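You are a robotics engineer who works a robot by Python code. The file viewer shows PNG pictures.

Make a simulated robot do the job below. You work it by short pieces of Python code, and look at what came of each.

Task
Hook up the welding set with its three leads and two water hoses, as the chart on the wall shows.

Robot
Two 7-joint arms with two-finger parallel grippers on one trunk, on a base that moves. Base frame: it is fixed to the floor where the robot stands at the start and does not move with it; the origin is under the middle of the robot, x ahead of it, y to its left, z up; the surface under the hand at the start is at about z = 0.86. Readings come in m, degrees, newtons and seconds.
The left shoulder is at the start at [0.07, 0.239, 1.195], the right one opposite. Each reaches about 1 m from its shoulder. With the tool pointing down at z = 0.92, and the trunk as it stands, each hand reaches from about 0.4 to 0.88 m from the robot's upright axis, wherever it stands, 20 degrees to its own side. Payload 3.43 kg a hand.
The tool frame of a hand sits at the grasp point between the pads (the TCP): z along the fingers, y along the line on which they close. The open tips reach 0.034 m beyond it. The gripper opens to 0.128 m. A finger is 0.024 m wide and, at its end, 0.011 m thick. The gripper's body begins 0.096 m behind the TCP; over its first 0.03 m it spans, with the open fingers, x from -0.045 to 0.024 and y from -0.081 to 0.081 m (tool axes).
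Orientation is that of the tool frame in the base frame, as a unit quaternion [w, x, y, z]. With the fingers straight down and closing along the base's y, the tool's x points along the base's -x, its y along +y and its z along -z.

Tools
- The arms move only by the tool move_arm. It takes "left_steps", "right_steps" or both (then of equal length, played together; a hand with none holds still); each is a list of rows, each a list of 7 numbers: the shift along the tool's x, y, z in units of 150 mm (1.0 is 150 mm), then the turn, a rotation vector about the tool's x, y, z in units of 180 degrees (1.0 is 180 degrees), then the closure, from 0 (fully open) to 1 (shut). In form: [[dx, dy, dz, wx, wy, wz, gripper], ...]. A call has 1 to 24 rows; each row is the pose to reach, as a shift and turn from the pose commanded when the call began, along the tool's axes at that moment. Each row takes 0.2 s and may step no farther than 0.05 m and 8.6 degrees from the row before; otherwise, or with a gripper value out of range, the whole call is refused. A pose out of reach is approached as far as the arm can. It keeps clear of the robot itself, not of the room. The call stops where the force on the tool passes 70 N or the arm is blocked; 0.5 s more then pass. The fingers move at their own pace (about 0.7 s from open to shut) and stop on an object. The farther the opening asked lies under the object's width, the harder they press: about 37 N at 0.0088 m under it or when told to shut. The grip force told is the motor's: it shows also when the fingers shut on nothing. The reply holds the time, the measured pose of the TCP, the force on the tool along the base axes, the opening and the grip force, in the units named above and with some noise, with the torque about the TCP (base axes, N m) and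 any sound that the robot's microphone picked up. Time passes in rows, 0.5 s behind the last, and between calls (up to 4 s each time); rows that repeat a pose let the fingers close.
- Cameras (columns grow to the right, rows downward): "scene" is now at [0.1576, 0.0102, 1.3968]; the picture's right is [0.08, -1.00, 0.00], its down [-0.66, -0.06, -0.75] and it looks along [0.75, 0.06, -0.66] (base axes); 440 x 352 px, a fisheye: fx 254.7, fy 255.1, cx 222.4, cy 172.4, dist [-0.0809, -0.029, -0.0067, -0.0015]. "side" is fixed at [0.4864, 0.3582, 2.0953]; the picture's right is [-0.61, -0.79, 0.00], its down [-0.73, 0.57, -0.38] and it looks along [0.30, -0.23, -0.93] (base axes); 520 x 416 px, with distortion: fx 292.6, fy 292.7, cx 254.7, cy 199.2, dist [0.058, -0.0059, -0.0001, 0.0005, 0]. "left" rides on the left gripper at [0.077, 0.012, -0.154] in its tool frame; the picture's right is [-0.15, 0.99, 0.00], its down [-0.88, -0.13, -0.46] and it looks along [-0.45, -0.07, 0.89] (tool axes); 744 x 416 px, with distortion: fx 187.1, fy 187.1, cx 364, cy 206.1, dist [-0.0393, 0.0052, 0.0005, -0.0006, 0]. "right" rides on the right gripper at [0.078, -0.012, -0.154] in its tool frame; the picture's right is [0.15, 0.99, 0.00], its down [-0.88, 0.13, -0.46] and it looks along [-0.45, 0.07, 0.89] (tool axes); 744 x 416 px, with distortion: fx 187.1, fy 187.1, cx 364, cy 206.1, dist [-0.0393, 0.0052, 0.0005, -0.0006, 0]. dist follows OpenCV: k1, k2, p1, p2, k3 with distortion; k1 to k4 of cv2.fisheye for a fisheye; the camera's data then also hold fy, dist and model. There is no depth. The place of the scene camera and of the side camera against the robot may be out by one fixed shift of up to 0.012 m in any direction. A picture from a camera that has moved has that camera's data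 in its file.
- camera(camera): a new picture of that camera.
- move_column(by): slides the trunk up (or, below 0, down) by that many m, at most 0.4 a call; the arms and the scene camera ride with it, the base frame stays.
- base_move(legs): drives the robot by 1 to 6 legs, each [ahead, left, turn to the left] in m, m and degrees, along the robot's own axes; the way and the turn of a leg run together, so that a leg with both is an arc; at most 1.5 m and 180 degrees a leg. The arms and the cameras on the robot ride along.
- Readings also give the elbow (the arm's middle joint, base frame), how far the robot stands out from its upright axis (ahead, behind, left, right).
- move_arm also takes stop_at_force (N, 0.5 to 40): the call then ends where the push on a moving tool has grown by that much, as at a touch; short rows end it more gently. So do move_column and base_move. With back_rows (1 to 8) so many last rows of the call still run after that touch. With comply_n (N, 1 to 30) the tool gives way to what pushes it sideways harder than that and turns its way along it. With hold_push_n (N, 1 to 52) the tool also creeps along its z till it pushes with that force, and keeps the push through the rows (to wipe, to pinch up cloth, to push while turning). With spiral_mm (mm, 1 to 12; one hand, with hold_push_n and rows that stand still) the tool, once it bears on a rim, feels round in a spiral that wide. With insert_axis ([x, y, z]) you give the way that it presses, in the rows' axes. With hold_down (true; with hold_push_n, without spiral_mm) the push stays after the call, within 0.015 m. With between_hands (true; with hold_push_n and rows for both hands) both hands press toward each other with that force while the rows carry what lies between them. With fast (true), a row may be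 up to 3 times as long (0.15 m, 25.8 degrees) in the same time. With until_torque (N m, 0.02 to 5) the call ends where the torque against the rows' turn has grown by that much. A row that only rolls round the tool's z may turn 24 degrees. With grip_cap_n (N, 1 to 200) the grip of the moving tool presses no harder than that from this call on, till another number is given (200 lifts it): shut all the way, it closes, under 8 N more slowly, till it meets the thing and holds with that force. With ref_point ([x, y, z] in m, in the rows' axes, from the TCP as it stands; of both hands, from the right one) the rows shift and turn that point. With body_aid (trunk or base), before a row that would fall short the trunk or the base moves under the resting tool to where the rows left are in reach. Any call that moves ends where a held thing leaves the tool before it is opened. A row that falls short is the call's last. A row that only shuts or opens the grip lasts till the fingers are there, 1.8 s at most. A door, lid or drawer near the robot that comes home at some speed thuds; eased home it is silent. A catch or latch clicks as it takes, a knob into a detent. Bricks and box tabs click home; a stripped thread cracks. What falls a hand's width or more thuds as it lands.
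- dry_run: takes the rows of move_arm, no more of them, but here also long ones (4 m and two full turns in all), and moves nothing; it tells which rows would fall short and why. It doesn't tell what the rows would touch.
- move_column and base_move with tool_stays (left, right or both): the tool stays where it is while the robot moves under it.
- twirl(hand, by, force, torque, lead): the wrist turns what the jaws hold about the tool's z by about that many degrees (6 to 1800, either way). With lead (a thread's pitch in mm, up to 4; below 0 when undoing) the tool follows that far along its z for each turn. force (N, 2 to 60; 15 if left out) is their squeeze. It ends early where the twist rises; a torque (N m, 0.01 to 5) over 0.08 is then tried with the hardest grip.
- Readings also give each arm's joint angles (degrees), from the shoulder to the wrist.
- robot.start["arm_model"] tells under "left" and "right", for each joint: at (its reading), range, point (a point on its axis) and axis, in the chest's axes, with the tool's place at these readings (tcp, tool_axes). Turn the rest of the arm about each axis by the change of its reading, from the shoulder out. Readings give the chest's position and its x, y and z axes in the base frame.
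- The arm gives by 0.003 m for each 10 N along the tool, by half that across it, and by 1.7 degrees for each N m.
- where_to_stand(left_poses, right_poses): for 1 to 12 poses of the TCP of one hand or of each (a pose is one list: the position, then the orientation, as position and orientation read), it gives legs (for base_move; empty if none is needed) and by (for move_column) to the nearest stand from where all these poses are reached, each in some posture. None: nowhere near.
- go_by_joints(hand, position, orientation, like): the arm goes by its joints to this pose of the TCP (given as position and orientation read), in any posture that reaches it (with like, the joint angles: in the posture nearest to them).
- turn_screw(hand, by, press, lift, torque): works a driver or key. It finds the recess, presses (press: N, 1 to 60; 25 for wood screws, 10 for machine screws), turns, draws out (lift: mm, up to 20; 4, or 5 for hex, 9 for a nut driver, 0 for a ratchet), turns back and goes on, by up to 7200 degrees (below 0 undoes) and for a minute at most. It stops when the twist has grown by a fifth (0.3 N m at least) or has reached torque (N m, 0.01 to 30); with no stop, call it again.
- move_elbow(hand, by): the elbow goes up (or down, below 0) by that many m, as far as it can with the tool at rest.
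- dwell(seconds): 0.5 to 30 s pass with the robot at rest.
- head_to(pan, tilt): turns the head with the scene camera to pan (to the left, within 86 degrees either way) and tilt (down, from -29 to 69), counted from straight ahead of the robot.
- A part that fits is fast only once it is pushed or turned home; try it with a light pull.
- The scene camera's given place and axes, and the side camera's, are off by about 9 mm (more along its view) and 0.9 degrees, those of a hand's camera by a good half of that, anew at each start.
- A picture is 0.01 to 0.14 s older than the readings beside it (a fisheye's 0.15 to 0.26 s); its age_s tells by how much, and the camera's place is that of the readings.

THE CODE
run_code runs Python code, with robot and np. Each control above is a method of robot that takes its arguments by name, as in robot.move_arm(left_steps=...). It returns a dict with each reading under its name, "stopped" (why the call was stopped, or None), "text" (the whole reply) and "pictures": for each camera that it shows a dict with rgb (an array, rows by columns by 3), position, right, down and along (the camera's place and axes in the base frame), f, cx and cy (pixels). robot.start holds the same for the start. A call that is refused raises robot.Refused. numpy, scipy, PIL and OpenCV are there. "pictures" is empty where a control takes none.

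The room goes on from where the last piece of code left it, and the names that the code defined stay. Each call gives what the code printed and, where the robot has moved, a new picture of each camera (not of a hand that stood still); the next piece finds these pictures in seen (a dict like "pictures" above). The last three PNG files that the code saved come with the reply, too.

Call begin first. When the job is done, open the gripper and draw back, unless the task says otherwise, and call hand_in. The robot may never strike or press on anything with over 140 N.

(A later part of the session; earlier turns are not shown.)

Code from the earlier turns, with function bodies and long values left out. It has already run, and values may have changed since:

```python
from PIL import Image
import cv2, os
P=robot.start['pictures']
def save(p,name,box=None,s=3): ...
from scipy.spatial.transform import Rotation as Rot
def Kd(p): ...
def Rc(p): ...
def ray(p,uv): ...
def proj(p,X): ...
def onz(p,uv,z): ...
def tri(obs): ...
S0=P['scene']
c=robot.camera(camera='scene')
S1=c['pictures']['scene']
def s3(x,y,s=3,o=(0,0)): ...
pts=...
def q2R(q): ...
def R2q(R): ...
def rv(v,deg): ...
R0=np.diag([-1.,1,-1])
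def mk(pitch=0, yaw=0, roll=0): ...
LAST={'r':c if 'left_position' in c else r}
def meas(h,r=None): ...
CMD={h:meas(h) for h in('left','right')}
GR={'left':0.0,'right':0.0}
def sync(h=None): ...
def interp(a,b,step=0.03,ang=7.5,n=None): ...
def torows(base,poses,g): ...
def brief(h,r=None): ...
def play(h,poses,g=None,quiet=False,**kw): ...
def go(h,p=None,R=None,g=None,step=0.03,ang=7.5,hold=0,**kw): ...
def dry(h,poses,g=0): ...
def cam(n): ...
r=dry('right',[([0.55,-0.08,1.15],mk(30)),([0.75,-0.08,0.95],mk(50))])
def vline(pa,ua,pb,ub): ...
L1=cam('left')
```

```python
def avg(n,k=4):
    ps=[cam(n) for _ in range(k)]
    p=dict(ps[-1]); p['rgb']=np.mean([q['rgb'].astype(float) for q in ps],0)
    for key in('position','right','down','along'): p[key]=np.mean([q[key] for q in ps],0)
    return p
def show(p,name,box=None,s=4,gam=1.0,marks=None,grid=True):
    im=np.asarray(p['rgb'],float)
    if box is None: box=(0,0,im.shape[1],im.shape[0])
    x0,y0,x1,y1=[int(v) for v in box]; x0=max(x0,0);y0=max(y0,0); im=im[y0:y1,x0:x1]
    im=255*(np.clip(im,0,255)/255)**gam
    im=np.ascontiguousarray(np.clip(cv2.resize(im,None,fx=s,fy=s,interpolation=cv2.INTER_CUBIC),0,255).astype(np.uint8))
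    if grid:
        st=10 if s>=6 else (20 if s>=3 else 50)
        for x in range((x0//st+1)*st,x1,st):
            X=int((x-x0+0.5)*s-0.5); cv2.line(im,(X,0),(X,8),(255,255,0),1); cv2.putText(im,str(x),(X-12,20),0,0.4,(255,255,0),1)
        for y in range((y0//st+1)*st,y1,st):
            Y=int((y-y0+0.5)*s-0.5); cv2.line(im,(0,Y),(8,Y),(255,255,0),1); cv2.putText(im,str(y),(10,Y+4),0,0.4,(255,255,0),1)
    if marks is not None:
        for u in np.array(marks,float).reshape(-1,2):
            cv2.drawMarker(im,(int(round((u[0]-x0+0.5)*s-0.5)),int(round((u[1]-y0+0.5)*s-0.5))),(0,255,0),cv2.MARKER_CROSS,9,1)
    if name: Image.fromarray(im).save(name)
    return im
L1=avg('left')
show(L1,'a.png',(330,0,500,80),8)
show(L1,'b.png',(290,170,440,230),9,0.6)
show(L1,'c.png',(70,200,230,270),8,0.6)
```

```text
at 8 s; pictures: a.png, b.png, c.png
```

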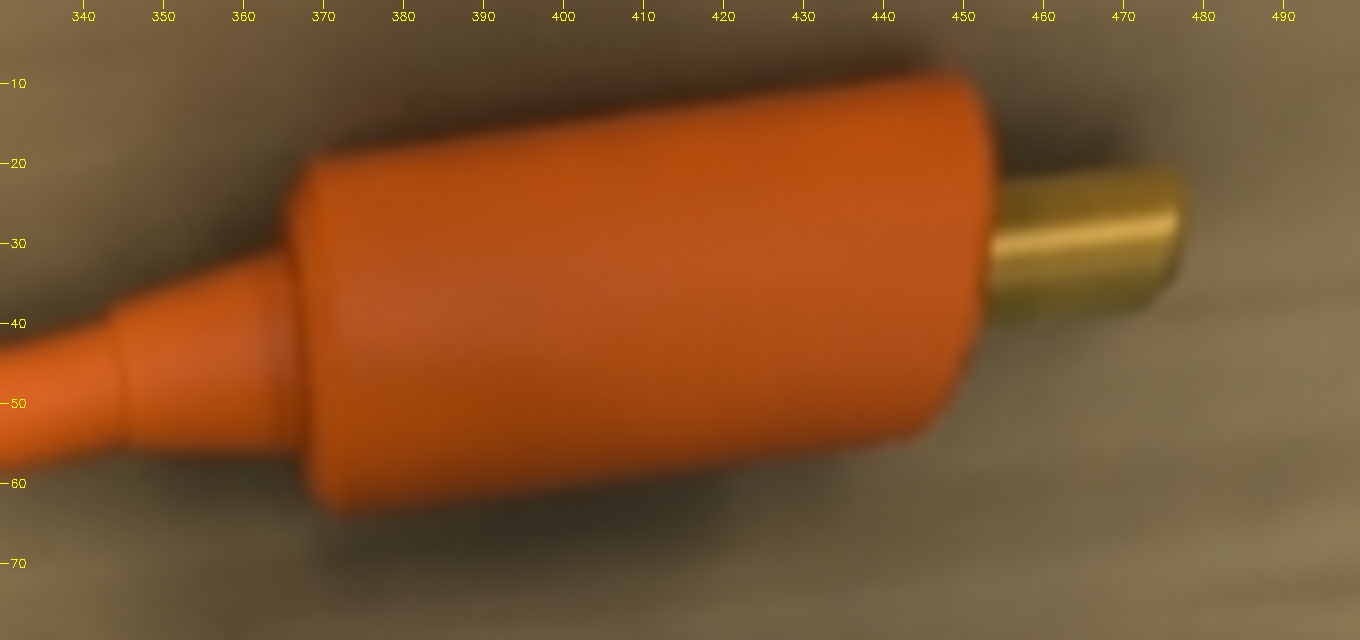

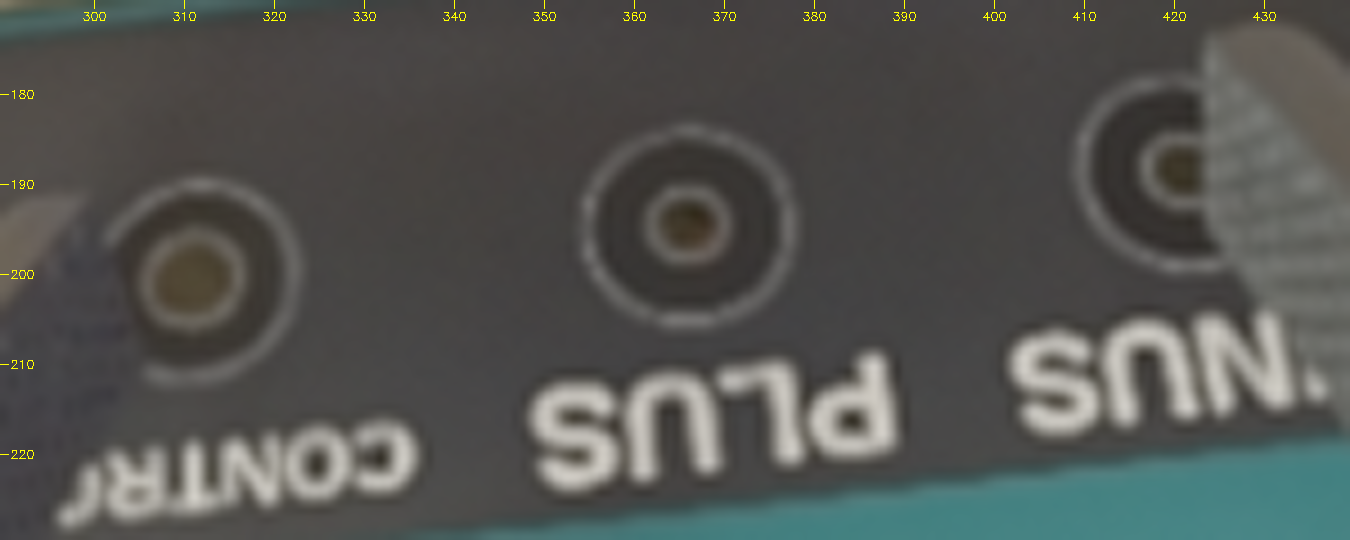

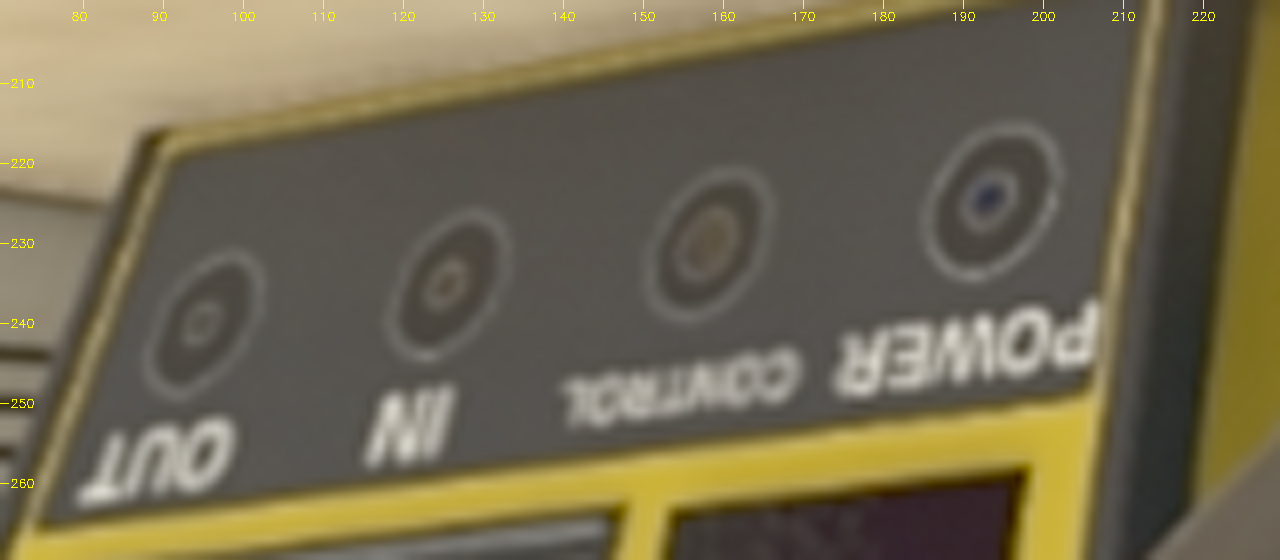

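```python
import itertools
def boxpts(xs,ys,zs): return np.array(list(itertools.product(xs,ys,zs)),float)
def handpts(op=0.128):
    return np.vstack([boxpts([-.012,.012],[-op/2-.011,op/2+.011],[.034,0]),boxpts([-.013,.013],[-op/2-.02,op/2+.02],[-.02,-.096]),
      boxpts([-.045,.024],[-.085,0,.085],[-.096,-.126]),boxpts([-.05,.035],[-.085,0,.085],[-.16]),boxpts([.055,.105],[-.04,.04],[-.145,-.195]),boxpts([-.05,.05],[-.05,.05],[-.2,-.29])])
BOX=[((0.82,0.53,0.86),(0.95,0.63,0.96)),((0.79,0.19,0.86),(1.1,0.44,1.1)),((0.815,-0.235,0.86),(1.1,0.075,1.1)),((0.73,-0.505,0.86),(1.05,-0.295,1.12)),((-0.5,0.74,0),(1.3,0.8,2)),((0.35,-1.5,0),(1.2,0.67,0.86))]
def clear(p,R,op=0.128):
    X=np.array(p)+handpts(op)@R.T; out=[]
    for lo,hi in BOX:
        d=np.maximum(np.array(lo)-X,X-np.array(hi)); out.append(np.min(np.where(d.max(1)>0,np.linalg.norm(np.maximum(d,0),axis=1),d.max(1))))
    return np.array(out)
VL=[L1]
views=[([0.71,0.42,0.97],mk(35,20)),([0.73,0.50,0.96],mk(45,25,15)),([0.70,0.33,0.99],mk(40,0,35)),([0.70,0.30,0.99],mk(15,0,0)),([0.70,0.24,0.98],mk(40,-25,-25)),([0.73,0.12,0.96],mk(45,-15,0)),([0.72,0.22,0.98],mk(40,25,0))]
for p,R in views: print(clear(p,R))
dry('left',views[:4]);dry('left',views[4:])
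```

```text
[0.112  0.0268 0.2751 0.603  0.2395 0.0753]
[0.0844 0.0118 0.3016 0.635  0.1569 0.0492]
[0.1664 0.059  0.1904 0.4756 0.3292 0.0593]
[0.1842 0.0696 0.17   0.5101 0.355  0.0941]
[0.2084 0.0364 0.1451 0.4545 0.2912 0.0577]
[0.3354 0.0109 0.073  0.3341 0.5022 0.0675]
[0.2512 0.0269 0.0918 0.394  0.4389 0.0862]
every row is in reach
every row is in reach
at 8 s; pictures: scene, side
```

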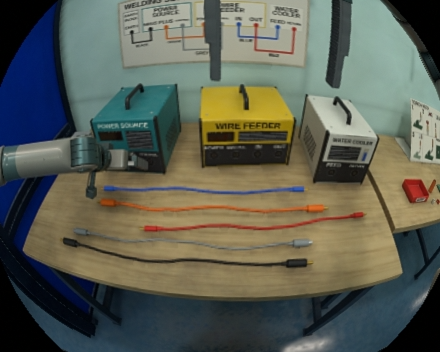

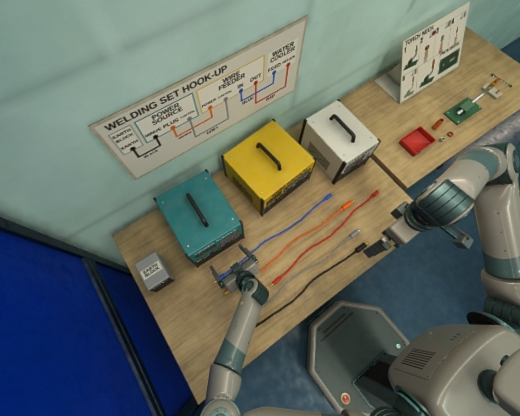

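```python
views=[([0.69,0.40,0.97],mk(35,20)),([0.70,0.46,0.96],mk(45,25,15)),([0.69,0.33,0.99],mk(40,0,35)),([0.70,0.30,0.99],mk(15,0,0)),([0.68,0.24,0.98],mk(40,-25,-25)),([0.70,0.12,0.96],mk(45,-15,0)),([0.70,0.22,0.98],mk(40,25,0))]
for p,R in views:
    r=go('left',p,R,step=0.025,hold=2)
    VL.append(avg('left',3))
    if r['stopped'] or r['left_elbow'][1]>0.645: print('halt'); break
ims=[cv2.resize(np.clip(v['rgb'],0,255).astype(np.uint8),None,fx=1,fy=1) for v in VL]
while len(ims)%2: ims.append(ims[0]*0)
Image.fromarray(np.vstack([np.hstack(ims[i:i+2]) for i in range(0,len(ims),2)])).save('a.png')
```

```text
left p [0.6895 0.3988 0.9706] F [1.2, -0.4, 0.6] T [0.01, 0.02, -0.01] op 0.1281 gf 0.0 | J [104, 57, -115, 109, 57, -67, 82] elb [0.32 0.58 1.25] stop: None ["left joints allow a turn about the tool's z of: [260.0, -100.0]"]
left p [0.7003 0.4573 0.9612] F [0.3, -0.3, 0.1] T [-0.01, -0.02, -0.02] op 0.1281 gf 0.0 | J [104, 54, -120, 108, 43, -76, 85] elb [0.34 0.57 1.24] stop: None ["left joints allow a turn about the tool's z of: [270.0, -100.0]"]
left p [0.6901 0.3294 0.9909] F [-0.9, 0.2, -0.3] T [0.03, -0.01, -0.02] op 0.1281 gf 0.1 | J [108, 41, -124, 116, 44, -85, 72] elb [0.4  0.5  1.28] stop: None ["left joints allow a turn about the tool's z of: [250.0, -210.0]"]
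left p [0.7    0.2986 0.9914] F [0.4, -0.6, -0.6] T [-0.04, 0.0, 0.01] op 0.1281 gf 0.0 | J [106, 45, -110, 95, 89, -71, 50] elb [0.39 0.52 1.27] stop: None ["left joints allow a turn about the tool's z of: [220.0, -120.0]"]
left p [0.6796 0.2386 0.98  ] F [0.1, 0.6, -0.8] T [0.02, -0.02, -0.02] op 0.1281 gf 0.0 | J [92, 59, -100, 106, 95, -36, 27] elb [0.32 0.59 1.2 ] stop: None ["left joints allow a turn about the tool's z of: [200.0, -180.0]"]
left p [0.7011 0.1153 0.9592] F [0.6, 0.4, 0.6] T [-0.01, 0.04, 0.0] op 0.1281 gf 0.1 | J [93, 37, -105, 114, 41, -62, 80] elb [0.43 0.47 1.21] stop: None ["left joints allow a turn about the tool's z of: [290.0, -180.0]"]
  !! off command by 0.0049
left p [0.7001 0.2188 0.9811] F [0.4, 0.5, 0.6] T [0.02, 0.02, -0.01] op 0.1281 gf 0.1 | J [94, 36, -101, 110, 50, -89, 103] elb [0.44 0.46 1.22] stop: None ["left joints allow a turn about the tool's z of: [290.0, -100.0]"]
at 20 s; pictures: scene, left, side, a.png
```

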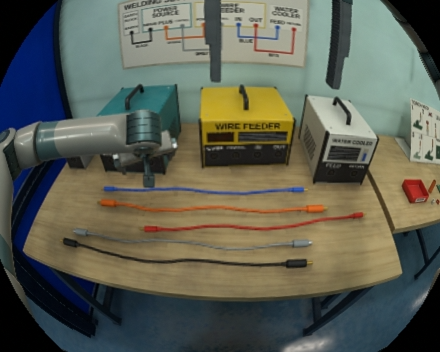

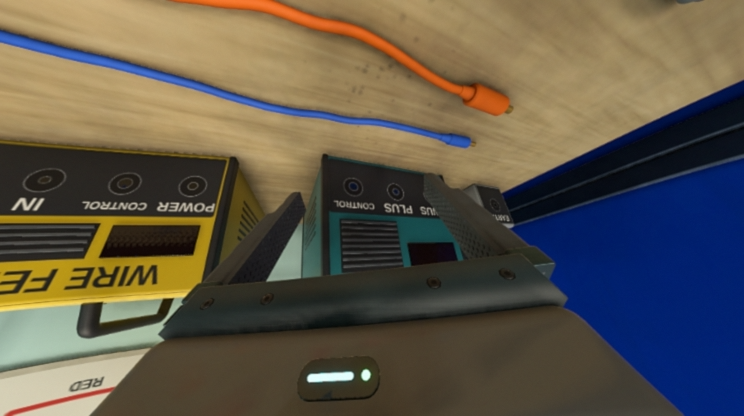

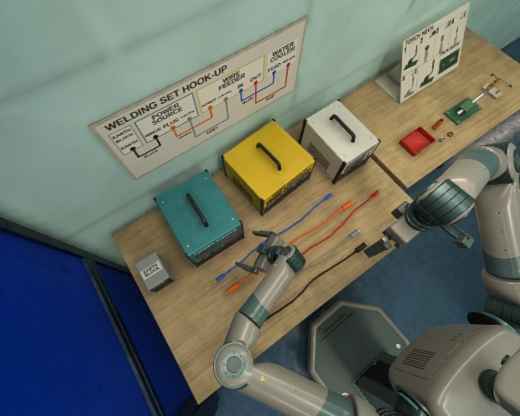

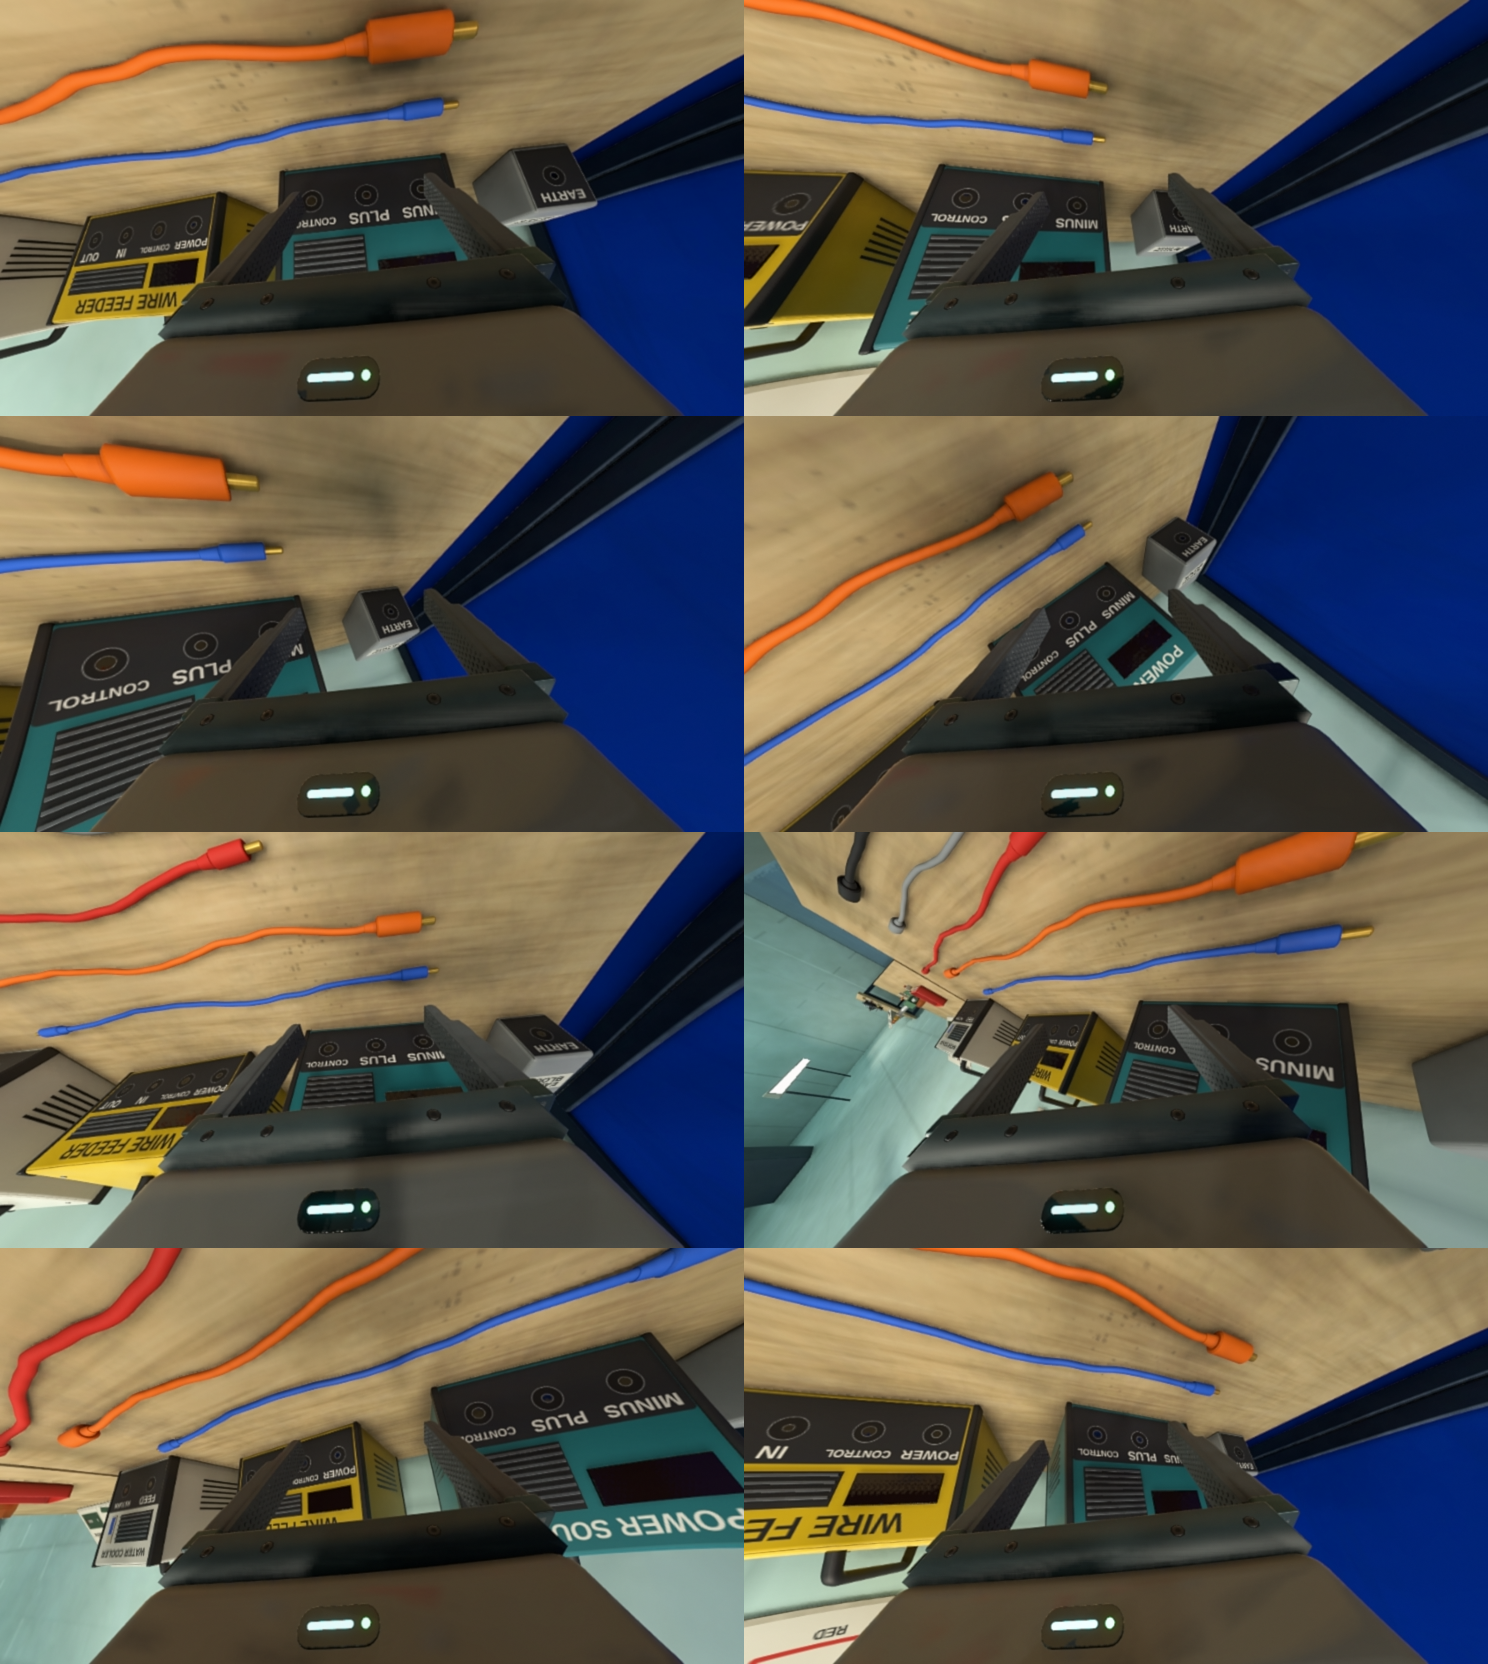

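```python
go('left',[0.60,0.33,1.10],mk(25,0,0))
views=[([0.73,-0.08,0.96],mk(45,0,0)),([0.69,0.06,0.98],mk(40,25,0)),([0.72,-0.03,0.99],mk(15,0,0)),([0.71,-0.10,0.99],mk(40,0,-35)),([0.68,-0.16,0.98],mk(40,-25,20)),([0.63,-0.30,0.98],mk(35,-20,0)),([0.64,-0.40,0.96],mk(45,0,0)),([0.63,-0.36,0.99],mk(30,25,-20))]
for p,R in views: print(clear(p,R).min())
go('right',[0.58,-0.10,1.15],mk(30))
VR=[]
for p,R in views:
    r=go('right',p,R,step=0.025,hold=2)
    VR.append(avg('right',3))
    if r['stopped']: print('halt'); break
def sheet(V,name):
    ims=[np.clip(v['rgb'],0,255).astype(np.uint8) for v in V]
    while len(ims)%2: ims.append(ims[0]*0)
    Image.fromarray(np.vstack([np.hstack(ims[i:i+2]) for i in range(0,len(ims),2)])).save(name)
sheet(VR,'a.png')
```

```text
left p [0.5985 0.3284 1.0998] F [0.1, 0.3, -0.5] T [-0.05, -0.01, 0.03] op 0.1281 gf 0.1 | J [108, 61, -93, 119, 83, -84, 59] elb [0.3  0.6  1.26] stop: None ["left joints allow a turn about the tool's z of: [230.0, -110.0]"]
0.05247308806541873
0.06516520969490303
0.0746090425510455
0.0593280442251487
0.06262544141455373
0.07254705878548606
0.05747308806541873
0.0420004827574636
right p [ 0.5821 -0.1017  1.1533] F [-0.1, 0.5, 1.1] T [-0.01, -0.01, -0.03] op 0.1281 gf 0.1 | J [115, 32, -93, 120, -96, 87, -91] elb [ 0.41 -0.44  1.36] stop: None ["right joints allow a turn about the tool's z of: [270.0, -80.0]"]
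  !! off command by 0.0043
right p [ 0.73   -0.0806  0.9621] F [-0.9, -0.9, 0.5] T [0.01, -0.03, -0.03] op 0.1281 gf 0.1 | J [95, 26, -106, 106, -137, 73, -86] elb [ 0.47 -0.4   1.22] stop: None ["right joints allow a turn about the tool's z of: [300.0, -110.0]"]
right p [0.6886 0.0602 0.9804] F [-0.2, 0.8, -0.6] T [0.0, 0.01, 0.05] op 0.1281 gf 0.1 | J [98, 16, -104, 103, -126, 61, -104] elb [ 0.49 -0.33  1.24] stop: None ["right joints allow a turn about the tool's z of: [330.0, -110.0]"]
right p [ 0.7185 -0.0319  0.9908] F [0.8, -0.5, 0.0] T [0.02, -0.01, -0.02] op 0.1281 gf 0.0 | J [100, 16, -102, 83, -94, 76, -111] elb [ 0.49 -0.33  1.26] stop: None ["right joints allow a turn about the tool's z of: [280.0, -60.0]"]
right p [ 0.7089 -0.1002  0.99  ] F [0.0, 0.0, -0.3] T [-0.02, 0.02, 0.0] op 0.1281 gf 0.1 | J [107, 10, -121, 101, -122, 90, -98] elb [ 0.48 -0.29  1.3 ] stop: None ["right joints allow a turn about the tool's z of: [290.0, -80.0]"]
right p [ 0.6802 -0.1599  0.9801] F [0.3, 0.2, 0.3] T [0.02, 0.02, 0.02] op 0.1281 gf 0.0 | J [98, 37, -108, 119, -136, 76, -55] elb [ 0.43 -0.47  1.23] stop: None ["right joints allow a turn about the tool's z of: [280.0, -140.0]"]
right p [ 0.6289 -0.2999  0.9799] F [0.5, 0.8, 0.4] T [-0.02, -0.01, 0.02] op 0.1281 gf 0.1 | J [106, 50, -114, 123, -124, 78, -80] elb [ 0.36 -0.55  1.27] stop: None ["right joints allow a turn about the tool's z of: [290.0, -100.0]"]
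right p [ 0.6389 -0.4017  0.9596] F [-0.1, 0.6, 0.0] T [0.02, -0.01, 0.06] op 0.1281 gf 0.0 | J [103, 70, -118, 122, -139, 52, -107] elb [ 0.24 -0.63  1.22] stop: None ["right joints allow a turn about the tool's z of: [290.0, -80.0]"]
right p [ 0.6295 -0.3616  0.9908] F [0.1, 0.2, 0.9] T [-0.01, 0.0, 0.0] op 0.1281 gf 0.0 | J [115, 62, -123, 123, -122, 62, -139] elb [ 0.28 -0.6   1.27] stop: None ["right joints allow a turn about the tool's z of: [330.0, -40.0]"]
at 41 s; pictures: scene, right, left, side, a.png
```

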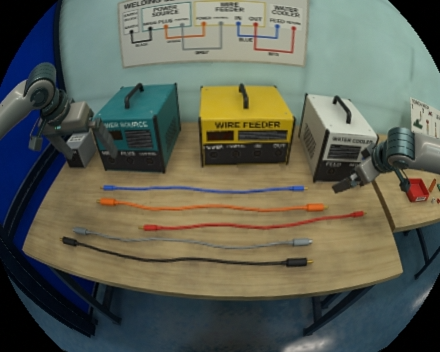

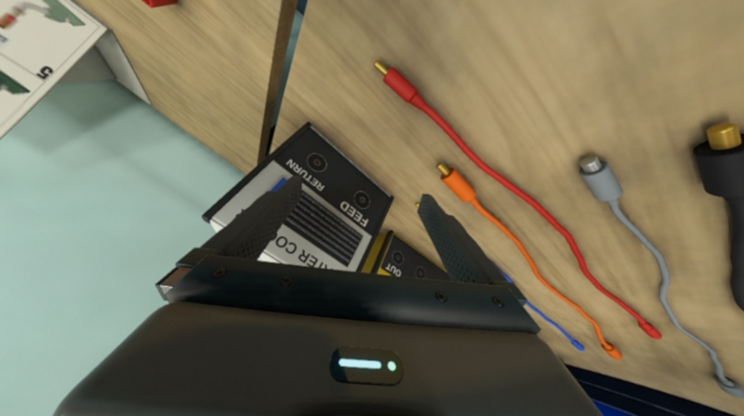

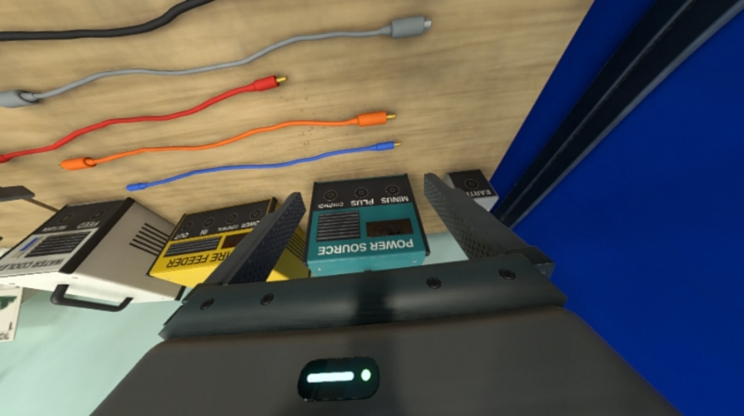

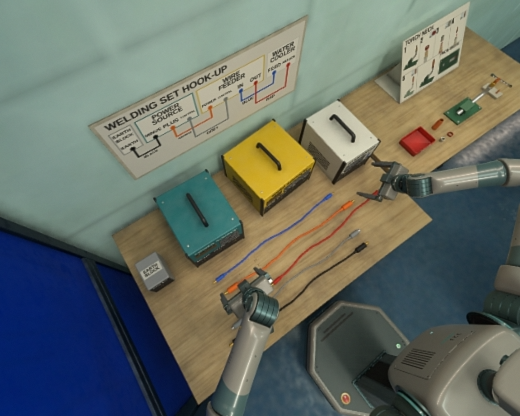

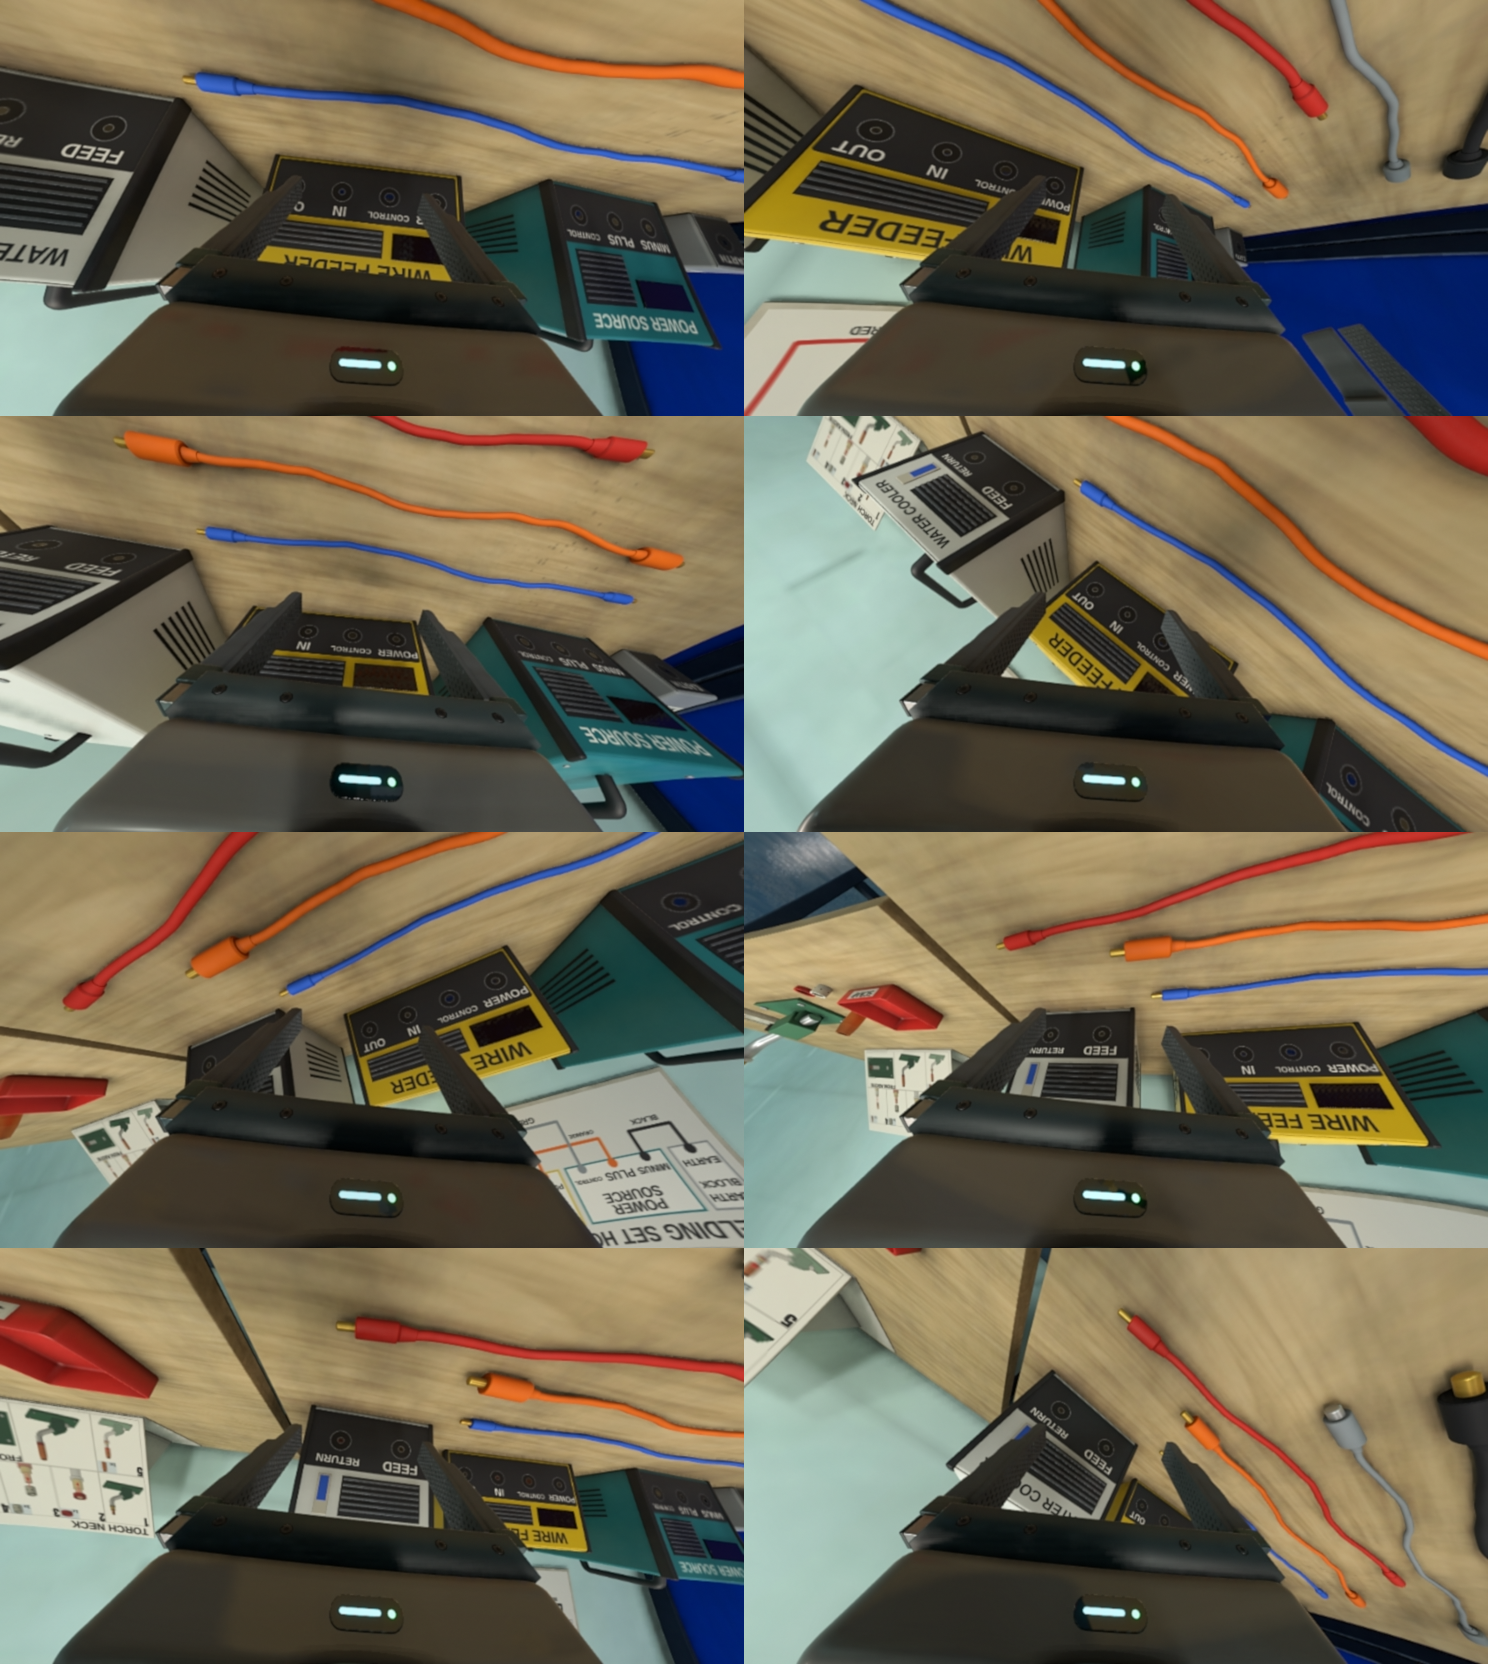

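```python
from scipy.optimize import least_squares,minimize
from scipy.ndimage import map_coordinates,gaussian_filter
OL=[dict(EARTH=(554,175),PLUS=(366,194.5),CTRL=(311,200.5),POWER=(193.5,224.5),FCTRL=(158,230),IN=(125.5,235),OUT=(95,240)),
dict(CTRL=(221,198),MINUS=(333,205)),dict(CTRL=(105,248),PLUS=(200,229),EARTH=(391,195)),dict(PLUS=(325,204),MINUS=(362,177),EARTH=(438,122)),
dict(CTRL=(328,216),PLUS=(376,212),EARTH=(543,202)),dict(CTRL=(414,197),MINUS=(547,209)),dict(CTRL=(478,164),PLUS=(547,149),MINUS=(625,133),POWER=(338,206),FCTRL=(305,214)),
dict(IN=(44,179),FCTRL=(125,182),POWER=(192,185),CTRL=(353,186),PLUS=(395,191))]
OR=[dict(FEED=(108,129),IN=(342,191),FCTRL=(389,197),CTRL=(580,214),PLUS=(616,221),MINUS=(646,226)),dict(OUT=(131,130),IN=(203,152),FCTRL=(260,170)),
dict(IN=(308,216),FCTRL=(352,219),POWER=(396,223),FEED=(113,141),RETURN=(39,128)),dict(RETURN=(230,41),FEED=(269,72),OUT=(351,173),IN=(383,197),CTRL=(607,363)),
dict(OUT=(369,197),IN=(408,182),FCTRL=(449,166),POWER=(495,148),CTRL=(681,69)),dict(RETURN=(310,201),FEED=(358,201),IN=(499,221),FCTRL=(547,219),POWER=(600,217)),
dict(RETURN=(340,192),FEED=(404,200)),dict(RETURN=(316,161),FEED=(361,199))]
NAMES=['EARTH','MINUS','PLUS','CTRL','POWER','FCTRL','IN','OUT','FEED','RETURN']
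OBS=[('left',v,k,np.array(u,float)) for v,o in zip(VL,OL) for k,u in o.items()]+[('right',v,k,np.array(u,float)) for v,o in zip(VR,OR) for k,u in o.items()]
SOCK={k:tri([(v,u) for h,v,n,u in OBS if n==k])[0] for k in NAMES}
for k in NAMES: print(k,SOCK[k])
def corr(p,d):
    q=dict(p); R=Rc(p); q['position']=np.array(p['position'])+R@d[:3]; R2=R@Rot.from_rotvec(d[3:]).as_matrix()
    q['right'],q['down'],q['along']=R2.T; return q
th=np.linspace(0,2*np.pi,48,endpoint=False)
def circ(X,rad,yaw=0): return X+rad*(np.outer(np.cos(th),[-np.sin(yaw),np.cos(yaw),0])+np.outer(np.sin(th),[0,0,1]))
def ringfit(v,X,u0,rad=0.0147,yaw=0):
    g=np.asarray(v['rgb'],float).mean(2); c=proj(v,X)
    sh=[proj(v,circ(X,r_,yaw))-c for r_ in(rad,rad-0.003,rad+0.003)]
    def sc(u,s=1):
        a=[map_coordinates(g,(u+s*o)[:,::-1].T,order=1) for o in sh]
        return np.clip(a[0]-0.5*(a[1]+a[2]),-8,25).mean()
    best=max(((sc(u0+np.array([dx,dy])),dx,dy) for dx in np.arange(-2,2.1,0.5) for dy in np.arange(-2,2.1,0.5)))
    x0=np.array([u0[0]+best[1],u0[1]+best[2],1.0])
    m=minimize(lambda x:-sc(x[:2],x[2]),x0,method='Nelder-Mead',options=dict(initial_simplex=x0+np.vstack([np.zeros(3),np.diag([.5,.5,.03])]),xatol=.01))
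    return m.x[:2],m.x[2],-m.fun
OB2=[]
for h,v,k,u in OBS:
    u2,s,q=ringfit(v,SOCK[k],u); OB2.append((h,v,k,u2))
    print(h,k,np.round(u2-u,1),round(s,3),round(q,1),end=' | ')
def unpack(x): return {'left':x[:6],'right':x[6:12]},{k:x[12+3*i:15+3*i] for i,k in enumerate(NAMES)}
def res(x):
    D,Sx=unpack(x)
    rr=[(proj(corr(v,D[h]),Sx[k])-u)/0.5 for h,v,k,u in OB2]
    return np.concatenate(rr+[x[:3]/.004,x[3:6]/.008,x[6:9]/.004,x[9:12]/.008])
x0=np.r_[np.zeros(12),np.concatenate([SOCK[k] for k in NAMES])]
m=least_squares(res,x0,loss='soft_l1')
DC,SOCK=unpack(m.x)
print('\nrms0',np.sqrt(np.mean(res(x0)[:-12]**2))*.5,'rms',np.sqrt(np.mean(m.fun[:-12]**2))*.5)
sd=np.sqrt(np.diag(np.linalg.inv(m.jac.T@m.jac)))
print(DC,sd[:12])
for i,k in enumerate(NAMES): print(k,SOCK[k],sd[12+3*i:15+3*i])
print(np.round(m.fun[:-12].reshape(-1,2)*.5,1).tolist())
```

```text
EARTH [0.8101 0.5707 0.9122]
MINUS [0.793  0.3814 0.9119]
PLUS [0.7846 0.3071 0.9138]
CTRL [0.7812 0.2349 0.914 ]
POWER [0.8114 0.0297 0.9138]
FCTRL [ 0.8154 -0.0402  0.9138]
IN [ 0.8183 -0.1091  0.9147]
OUT [ 0.8206 -0.1778  0.9153]
FEED [ 0.7313 -0.3397  0.9147]
RETURN [ 0.7302 -0.4305  0.912 ]
left EARTH [-0.3  0.3] 1.009 20.3 | left PLUS [-0.  0.] 1.015 22.3 | left CTRL [0.2 0.1] 1.027 17.5 | left POWER [ 0.1 -0. ] 0.983 20.5 | left FCTRL [0.2 0.1] 1.003 12.2 | left IN [0.2 0.1] 0.985 11.9 | left OUT [ 0. -0.] 0.976 11.8 | left CTRL [ 0.3 -0.6] 1.031 25.0 | left MINUS [-0.4  0. ] 1.02 20.8 | left CTRL [ 1.  -1.5] 1.03 25.0 | left PLUS [0.2 0.3] 1.029 25.0 | left EARTH [-0.8  0.1] 1.023 14.6 | left PLUS [ 0.3 -0. ] 1.008 22.8 | left MINUS [-0.3  0. ] 1.012 19.0 | left EARTH [-0.1 -0.1] 1.017 10.6 | left CTRL [0.3 0.5] 1.028 19.0 | left PLUS [-0.6  0.8] 1.019 17.7 | left EARTH [-2.  -0.4] 1.013 11.0 | left CTRL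 [-0.3 -0.1] 1.04 19.1 | left MINUS [-0.   0.4] 1.029 24.8 | left CTRL [0.  0.7] 1.014 23.5 | left PLUS [-0.3  0.7] 1.003 25.0 | left MINUS [-0.7  0. ] 1.013 25.0 | left POWER [-0.8  0.5] 1.007 19.2 | left FCTRL [-1.5  1.2] 1.015 11.2 | left IN [0.8 0.5] 0.993 24.8 | left FCTRL [-0.3  0.9] 0.998 24.9 | left POWER [0.6 0.5] 0.989 25.0 | left CTRL [-0.2  0.3] 0.996 21.1 | left PLUS [0.2 0.4] 1.002 21.7 | right FEED [ 0.2 -1. ] 1.012 25.0 | right IN [-0.2  0.4] 0.991 19.8 | right FCTRL [ 0.1 -0.2] 1.001 18.4 | right CTRL [-1.6  0.6] 0.967 12.3 | right PLUS [-1.6  0.4] 0.956 10.9 | right MINUS [1.8 1.6] 0.967 9.8 | right OUT [ 1.2 -0. ] 0.958 24.8 | right IN [ 0.2 -0. ] 0.972 23.6 | right FCTRL [1.6 0.2] 0.989 20.1 | right IN [-0.  -0.9] 0.976 14.8 | right FCTRL [ 0.1 -0. ] 1.001 13.5 | right POWER [-0.1 -0.1] 1.004 14.4 | right FEED [-1.4 -4. ] 1.063 0.7 | right RETURN [0.9 0.3] 1.025 10.5 | right RETURN [0.2 0.1] 1.054 13.6 | right FEED [ 0.3 -0.5] 1.025 13.5 | right OUT [-0.3  0.3] 0.991 16.0 | right IN [0.  1.1] 0.991 17.1 | right CTRL [-0.5 -0.2] 0.95 15.4 | right OUT [0.  0.3] 0.99 12.9 | right IN [-1.   0.5] 1.001 15.2 | right FCTRL [-0.1  0.2] 1.005 18.2 | right POWER [-0.   0.3] 1.009 20.4 | right CTRL [-1.7  0.8] 0.949 16.0 | right RETURN [ 1.8 -3.1] 1.049 2.1 | right FEED [-0.7  0.6] 0.999 18.7 | right IN [0.1 0.5] 1.014 18.3 | right FCTRL [-0.8  0.8] 1.016 19.6 | right POWER [-2.1  0.8] 1.027 18.5 | right RETURN [ 0.3 -0.1] 1.02 21.1 | right FEED [-3.4  0.9] 0.996 21.0 | right RETURN [0.6 1. ] 1.019 20.2 | right FEED [0.7 0.4] 0.987 17.1 | 
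rms0 1.6086013810496933 rms 0.974406631542556
{'left': array([ 0.0026, -0.002 ,  0.0048, -0.0025, -0.0026,  0.0022]), 'right': array([ 0.0036, -0.0021, -0.0023,  0.0001, -0.0019,  0.0009])} [0.0006 0.0009 0.0004 0.0027 0.0018 0.001  0.0006 0.0008 0.0004 0.0016 0.0016 0.0009]
EARTH [0.8091 0.5674 0.9121] [0.0021 0.0021 0.0013]
MINUS [0.7911 0.3807 0.9126] [0.0008 0.0006 0.0007]
PLUS [0.7865 0.3093 0.9125] [0.0007 0.0006 0.0007]
CTRL [0.7818 0.2376 0.9124] [0.0006 0.0005 0.0006]
POWER [0.8118 0.0332 0.9125] [0.0008 0.0006 0.0006]
FCTRL [ 0.8155 -0.037   0.9122] [0.0009 0.0005 0.0006]
IN [ 0.8193 -0.1068  0.912 ] [0.0011 0.0006 0.0007]
OUT [ 0.8221 -0.1768  0.9121] [0.0014 0.0009 0.0008]
FEED [ 0.7294 -0.3388  0.9121] [0.0007 0.0007 0.0007]
RETURN [ 0.7262 -0.4291  0.9114] [0.0009 0.0008 0.0008]
[[-0.4, 0.3], [-0.0, 0.3], [0.1, 0.3], [0.2, 0.2], [0.4, 0.1], [0.6, -0.0], [0.1, -0.0], [0.2, 0.7], [0.0, 0.5], [-0.2, -0.1], [0.0, -0.4], [-0.1, -0.2], [0.1, 0.1], [-0.0, -0.2], [0.2, -0.3], [-0.1, 0.1], [-0.1, 0.1], [0.1, -0.1], [0.1, 0.4], [-0.0, 0.1], [-0.2, -0.2], [-0.1, -0.0], [-0.1, -0.3], [0.1, 0.2], [0.2, 0.0], [-0.3, -0.3], [-0.4, -0.3], [-0.1, -0.0], [0.3, -0.2], [0.3, -0.1], [-0.5, -0.1], [0.3, 0.6], [0.4, 0.7], [-0.1, 0.3], [0.0, 0.2], [0.1, 0.1], [-0.2, -0.1], [0.1, 0.1], [-0.0, 0.0], [-0.2, -0.3], [-0.3, -0.3], [-0.2, -0.4], [6.4, 3.8], [0.1, -0.3], [0.4, -0.1], [-0.0, -0.3], [-0.0, -0.0], [-0.1, 0.0], [0.2, -0.2], [0.4, -0.2], [0.4, -0.2], [0.4, -0.3], [0.5, -0.3], [-0.1, -0.3], [-5.9, 4.6], [-0.3, -0.2], [-0.6, -0.0], [-0.5, -0.0], [-0.3, 0.1], [0.3, -0.2], [0.2, 0.2], [-0.3, 0.3], [-0.2, 0.4]]
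at 41 s; pictures: none, as the robot has not moved
```

```python
e=np.linalg.norm(m.fun[:-12].reshape(-1,2)*.5,axis=1)
OB2=[o for o,ee in zip(OB2,e) if ee<2]
m=least_squares(res,m.x,loss='soft_l1'); DC,SOCK=unpack(m.x)
print('rms',np.sqrt(np.mean(m.fun[:-12]**2))*.5,DC)
for k in NAMES: print(k,SOCK[k])
def yawof(ks):
    A=np.array([SOCK[k] for k in ks]); return -np.degrees(np.arctan(np.polyfit(A[:,1],A[:,0],1)[0]))
print(yawof(NAMES[1:4]),yawof(NAMES[4:8]),yawof(NAMES[8:]))
CL=[corr(v,DC['left']) for v in VL]; CR=[corr(v,DC['right']) for v in VR]
def ortho(p,c,ex,ey,w,h,res=0.00025,gam=1.0):
    # image right = ex, image up = ey
    a=(np.arange(int(w/res))+.5)*res-w/2; b=h/2-(np.arange(int(h/res))+.5)*res
    X=np.array(c)+a[None,:,None]*np.array(ex)+b[:,None,None]*np.array(ey)
    cc=(X.reshape(-1,3)-p['position'])@Rc(p)
    K,d=Kd(p); x=cc[:,0]/cc[:,2]; y=cc[:,1]/cc[:,2]
    if p['model']=='fisheye':
        r_=np.hypot(x,y); t=np.arctan(r_); s=t*(1+d[0]*t**2+d[1]*t**4+d[2]*t**6+d[3]*t**8)/np.maximum(r_,1e-9); xd,yd=x*s,y*s
    else:
        r2=x*x+y*y; s=1+d[0]*r2+d[1]*r2**2+d[4]*r2**3; xd=x*s+2*d[2]*x*y+d[3]*(r2+2*x*x); yd=y*s+d[2]*(r2+2*y*y)+2*d[3]*x*y
    U=(K[0,0]*xd+K[0,2]); V=(K[1,1]*yd+K[1,2]); U[cc[:,2]<=0]=-10
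    im=cv2.remap(np.asarray(p['rgb'],np.float32),U.reshape(len(b),len(a)).astype(np.float32),V.reshape(len(b),len(a)).astype(np.float32),cv2.INTER_CUBIC)
    return np.ascontiguousarray((255*(np.clip(im,0,255)/255)**gam).astype(np.uint8))
def top(p,cx,cy,z,w=0.12,h=0.08,res=0.0002,gam=1.0,st=0.01):
    im=ortho(p,[cx,cy,z],[0,-1,0],[1,0,0],w,h,res,gam)
    for y in np.arange(np.ceil((cy-w/2)/st),(cy+w/2)/st)*st:
        X=int((cy+w/2-y)/res); cv2.line(im,(X,0),(X,6),(255,255,0),1); cv2.putText(im,'%d'%round(y*1000),(X-13,17),0,0.36,(255,255,0),1)
        for x in np.arange(np.ceil((cx-h/2)/st),(cx+h/2)/st)*st:
            Y=int((cx+h/2-x)/res); cv2.circle(im,(X,Y),1,(0,255,255),-1)
    for x in np.arange(np.ceil((cx-h/2)/st),(cx+h/2)/st)*st:
        Y=int((cx+h/2-x)/res); cv2.line(im,(0,Y),(6,Y),(255,255,0),1); cv2.putText(im,'%d'%round(x*1000),(8,Y+4),0,0.36,(255,255,0),1)
    return im
def grid(ims,name,n=2):
    ims=list(ims)
    while len(ims)%n: ims.append(ims[0]*0)
    Image.fromarray(np.vstack([np.hstack(ims[i:i+n]) for i in range(0,len(ims),n)])).save(name)
grid([top(CL[i],0.635,0.35,0.872) for i in (0,1,2,4)],'a.png')
grid([top(CL[i],0.81,0.57,0.86,0.14,0.08) for i in (0,2,3,4)],'b.png')
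grid([top(CR[i],0.69,-0.23,0.869) for i in (0,2,3,5)],'c.png')
```

```text
rms 0.24561764140655606 {'left': array([ 0.0025, -0.0024,  0.0048, -0.003 , -0.0035,  0.0024]), 'right': array([ 0.0039, -0.0026, -0.0024, -0.0001, -0.003 ,  0.0012])}
EARTH [0.809  0.5671 0.9117]
MINUS [0.7912 0.3805 0.9122]
PLUS [0.7865 0.3091 0.9122]
CTRL [0.7817 0.2373 0.912 ]
POWER [0.8115 0.033  0.9122]
FCTRL [ 0.8151 -0.0371  0.912 ]
IN [ 0.8188 -0.1069  0.9117]
OUT [ 0.8214 -0.1768  0.9119]
FEED [ 0.7293 -0.339   0.9114]
RETURN [ 0.7256 -0.4295  0.9113]
-3.803721551614761 2.7485614052578753 -2.3571001492233914
at 41 s; pictures: a.png, b.png, c.png
```

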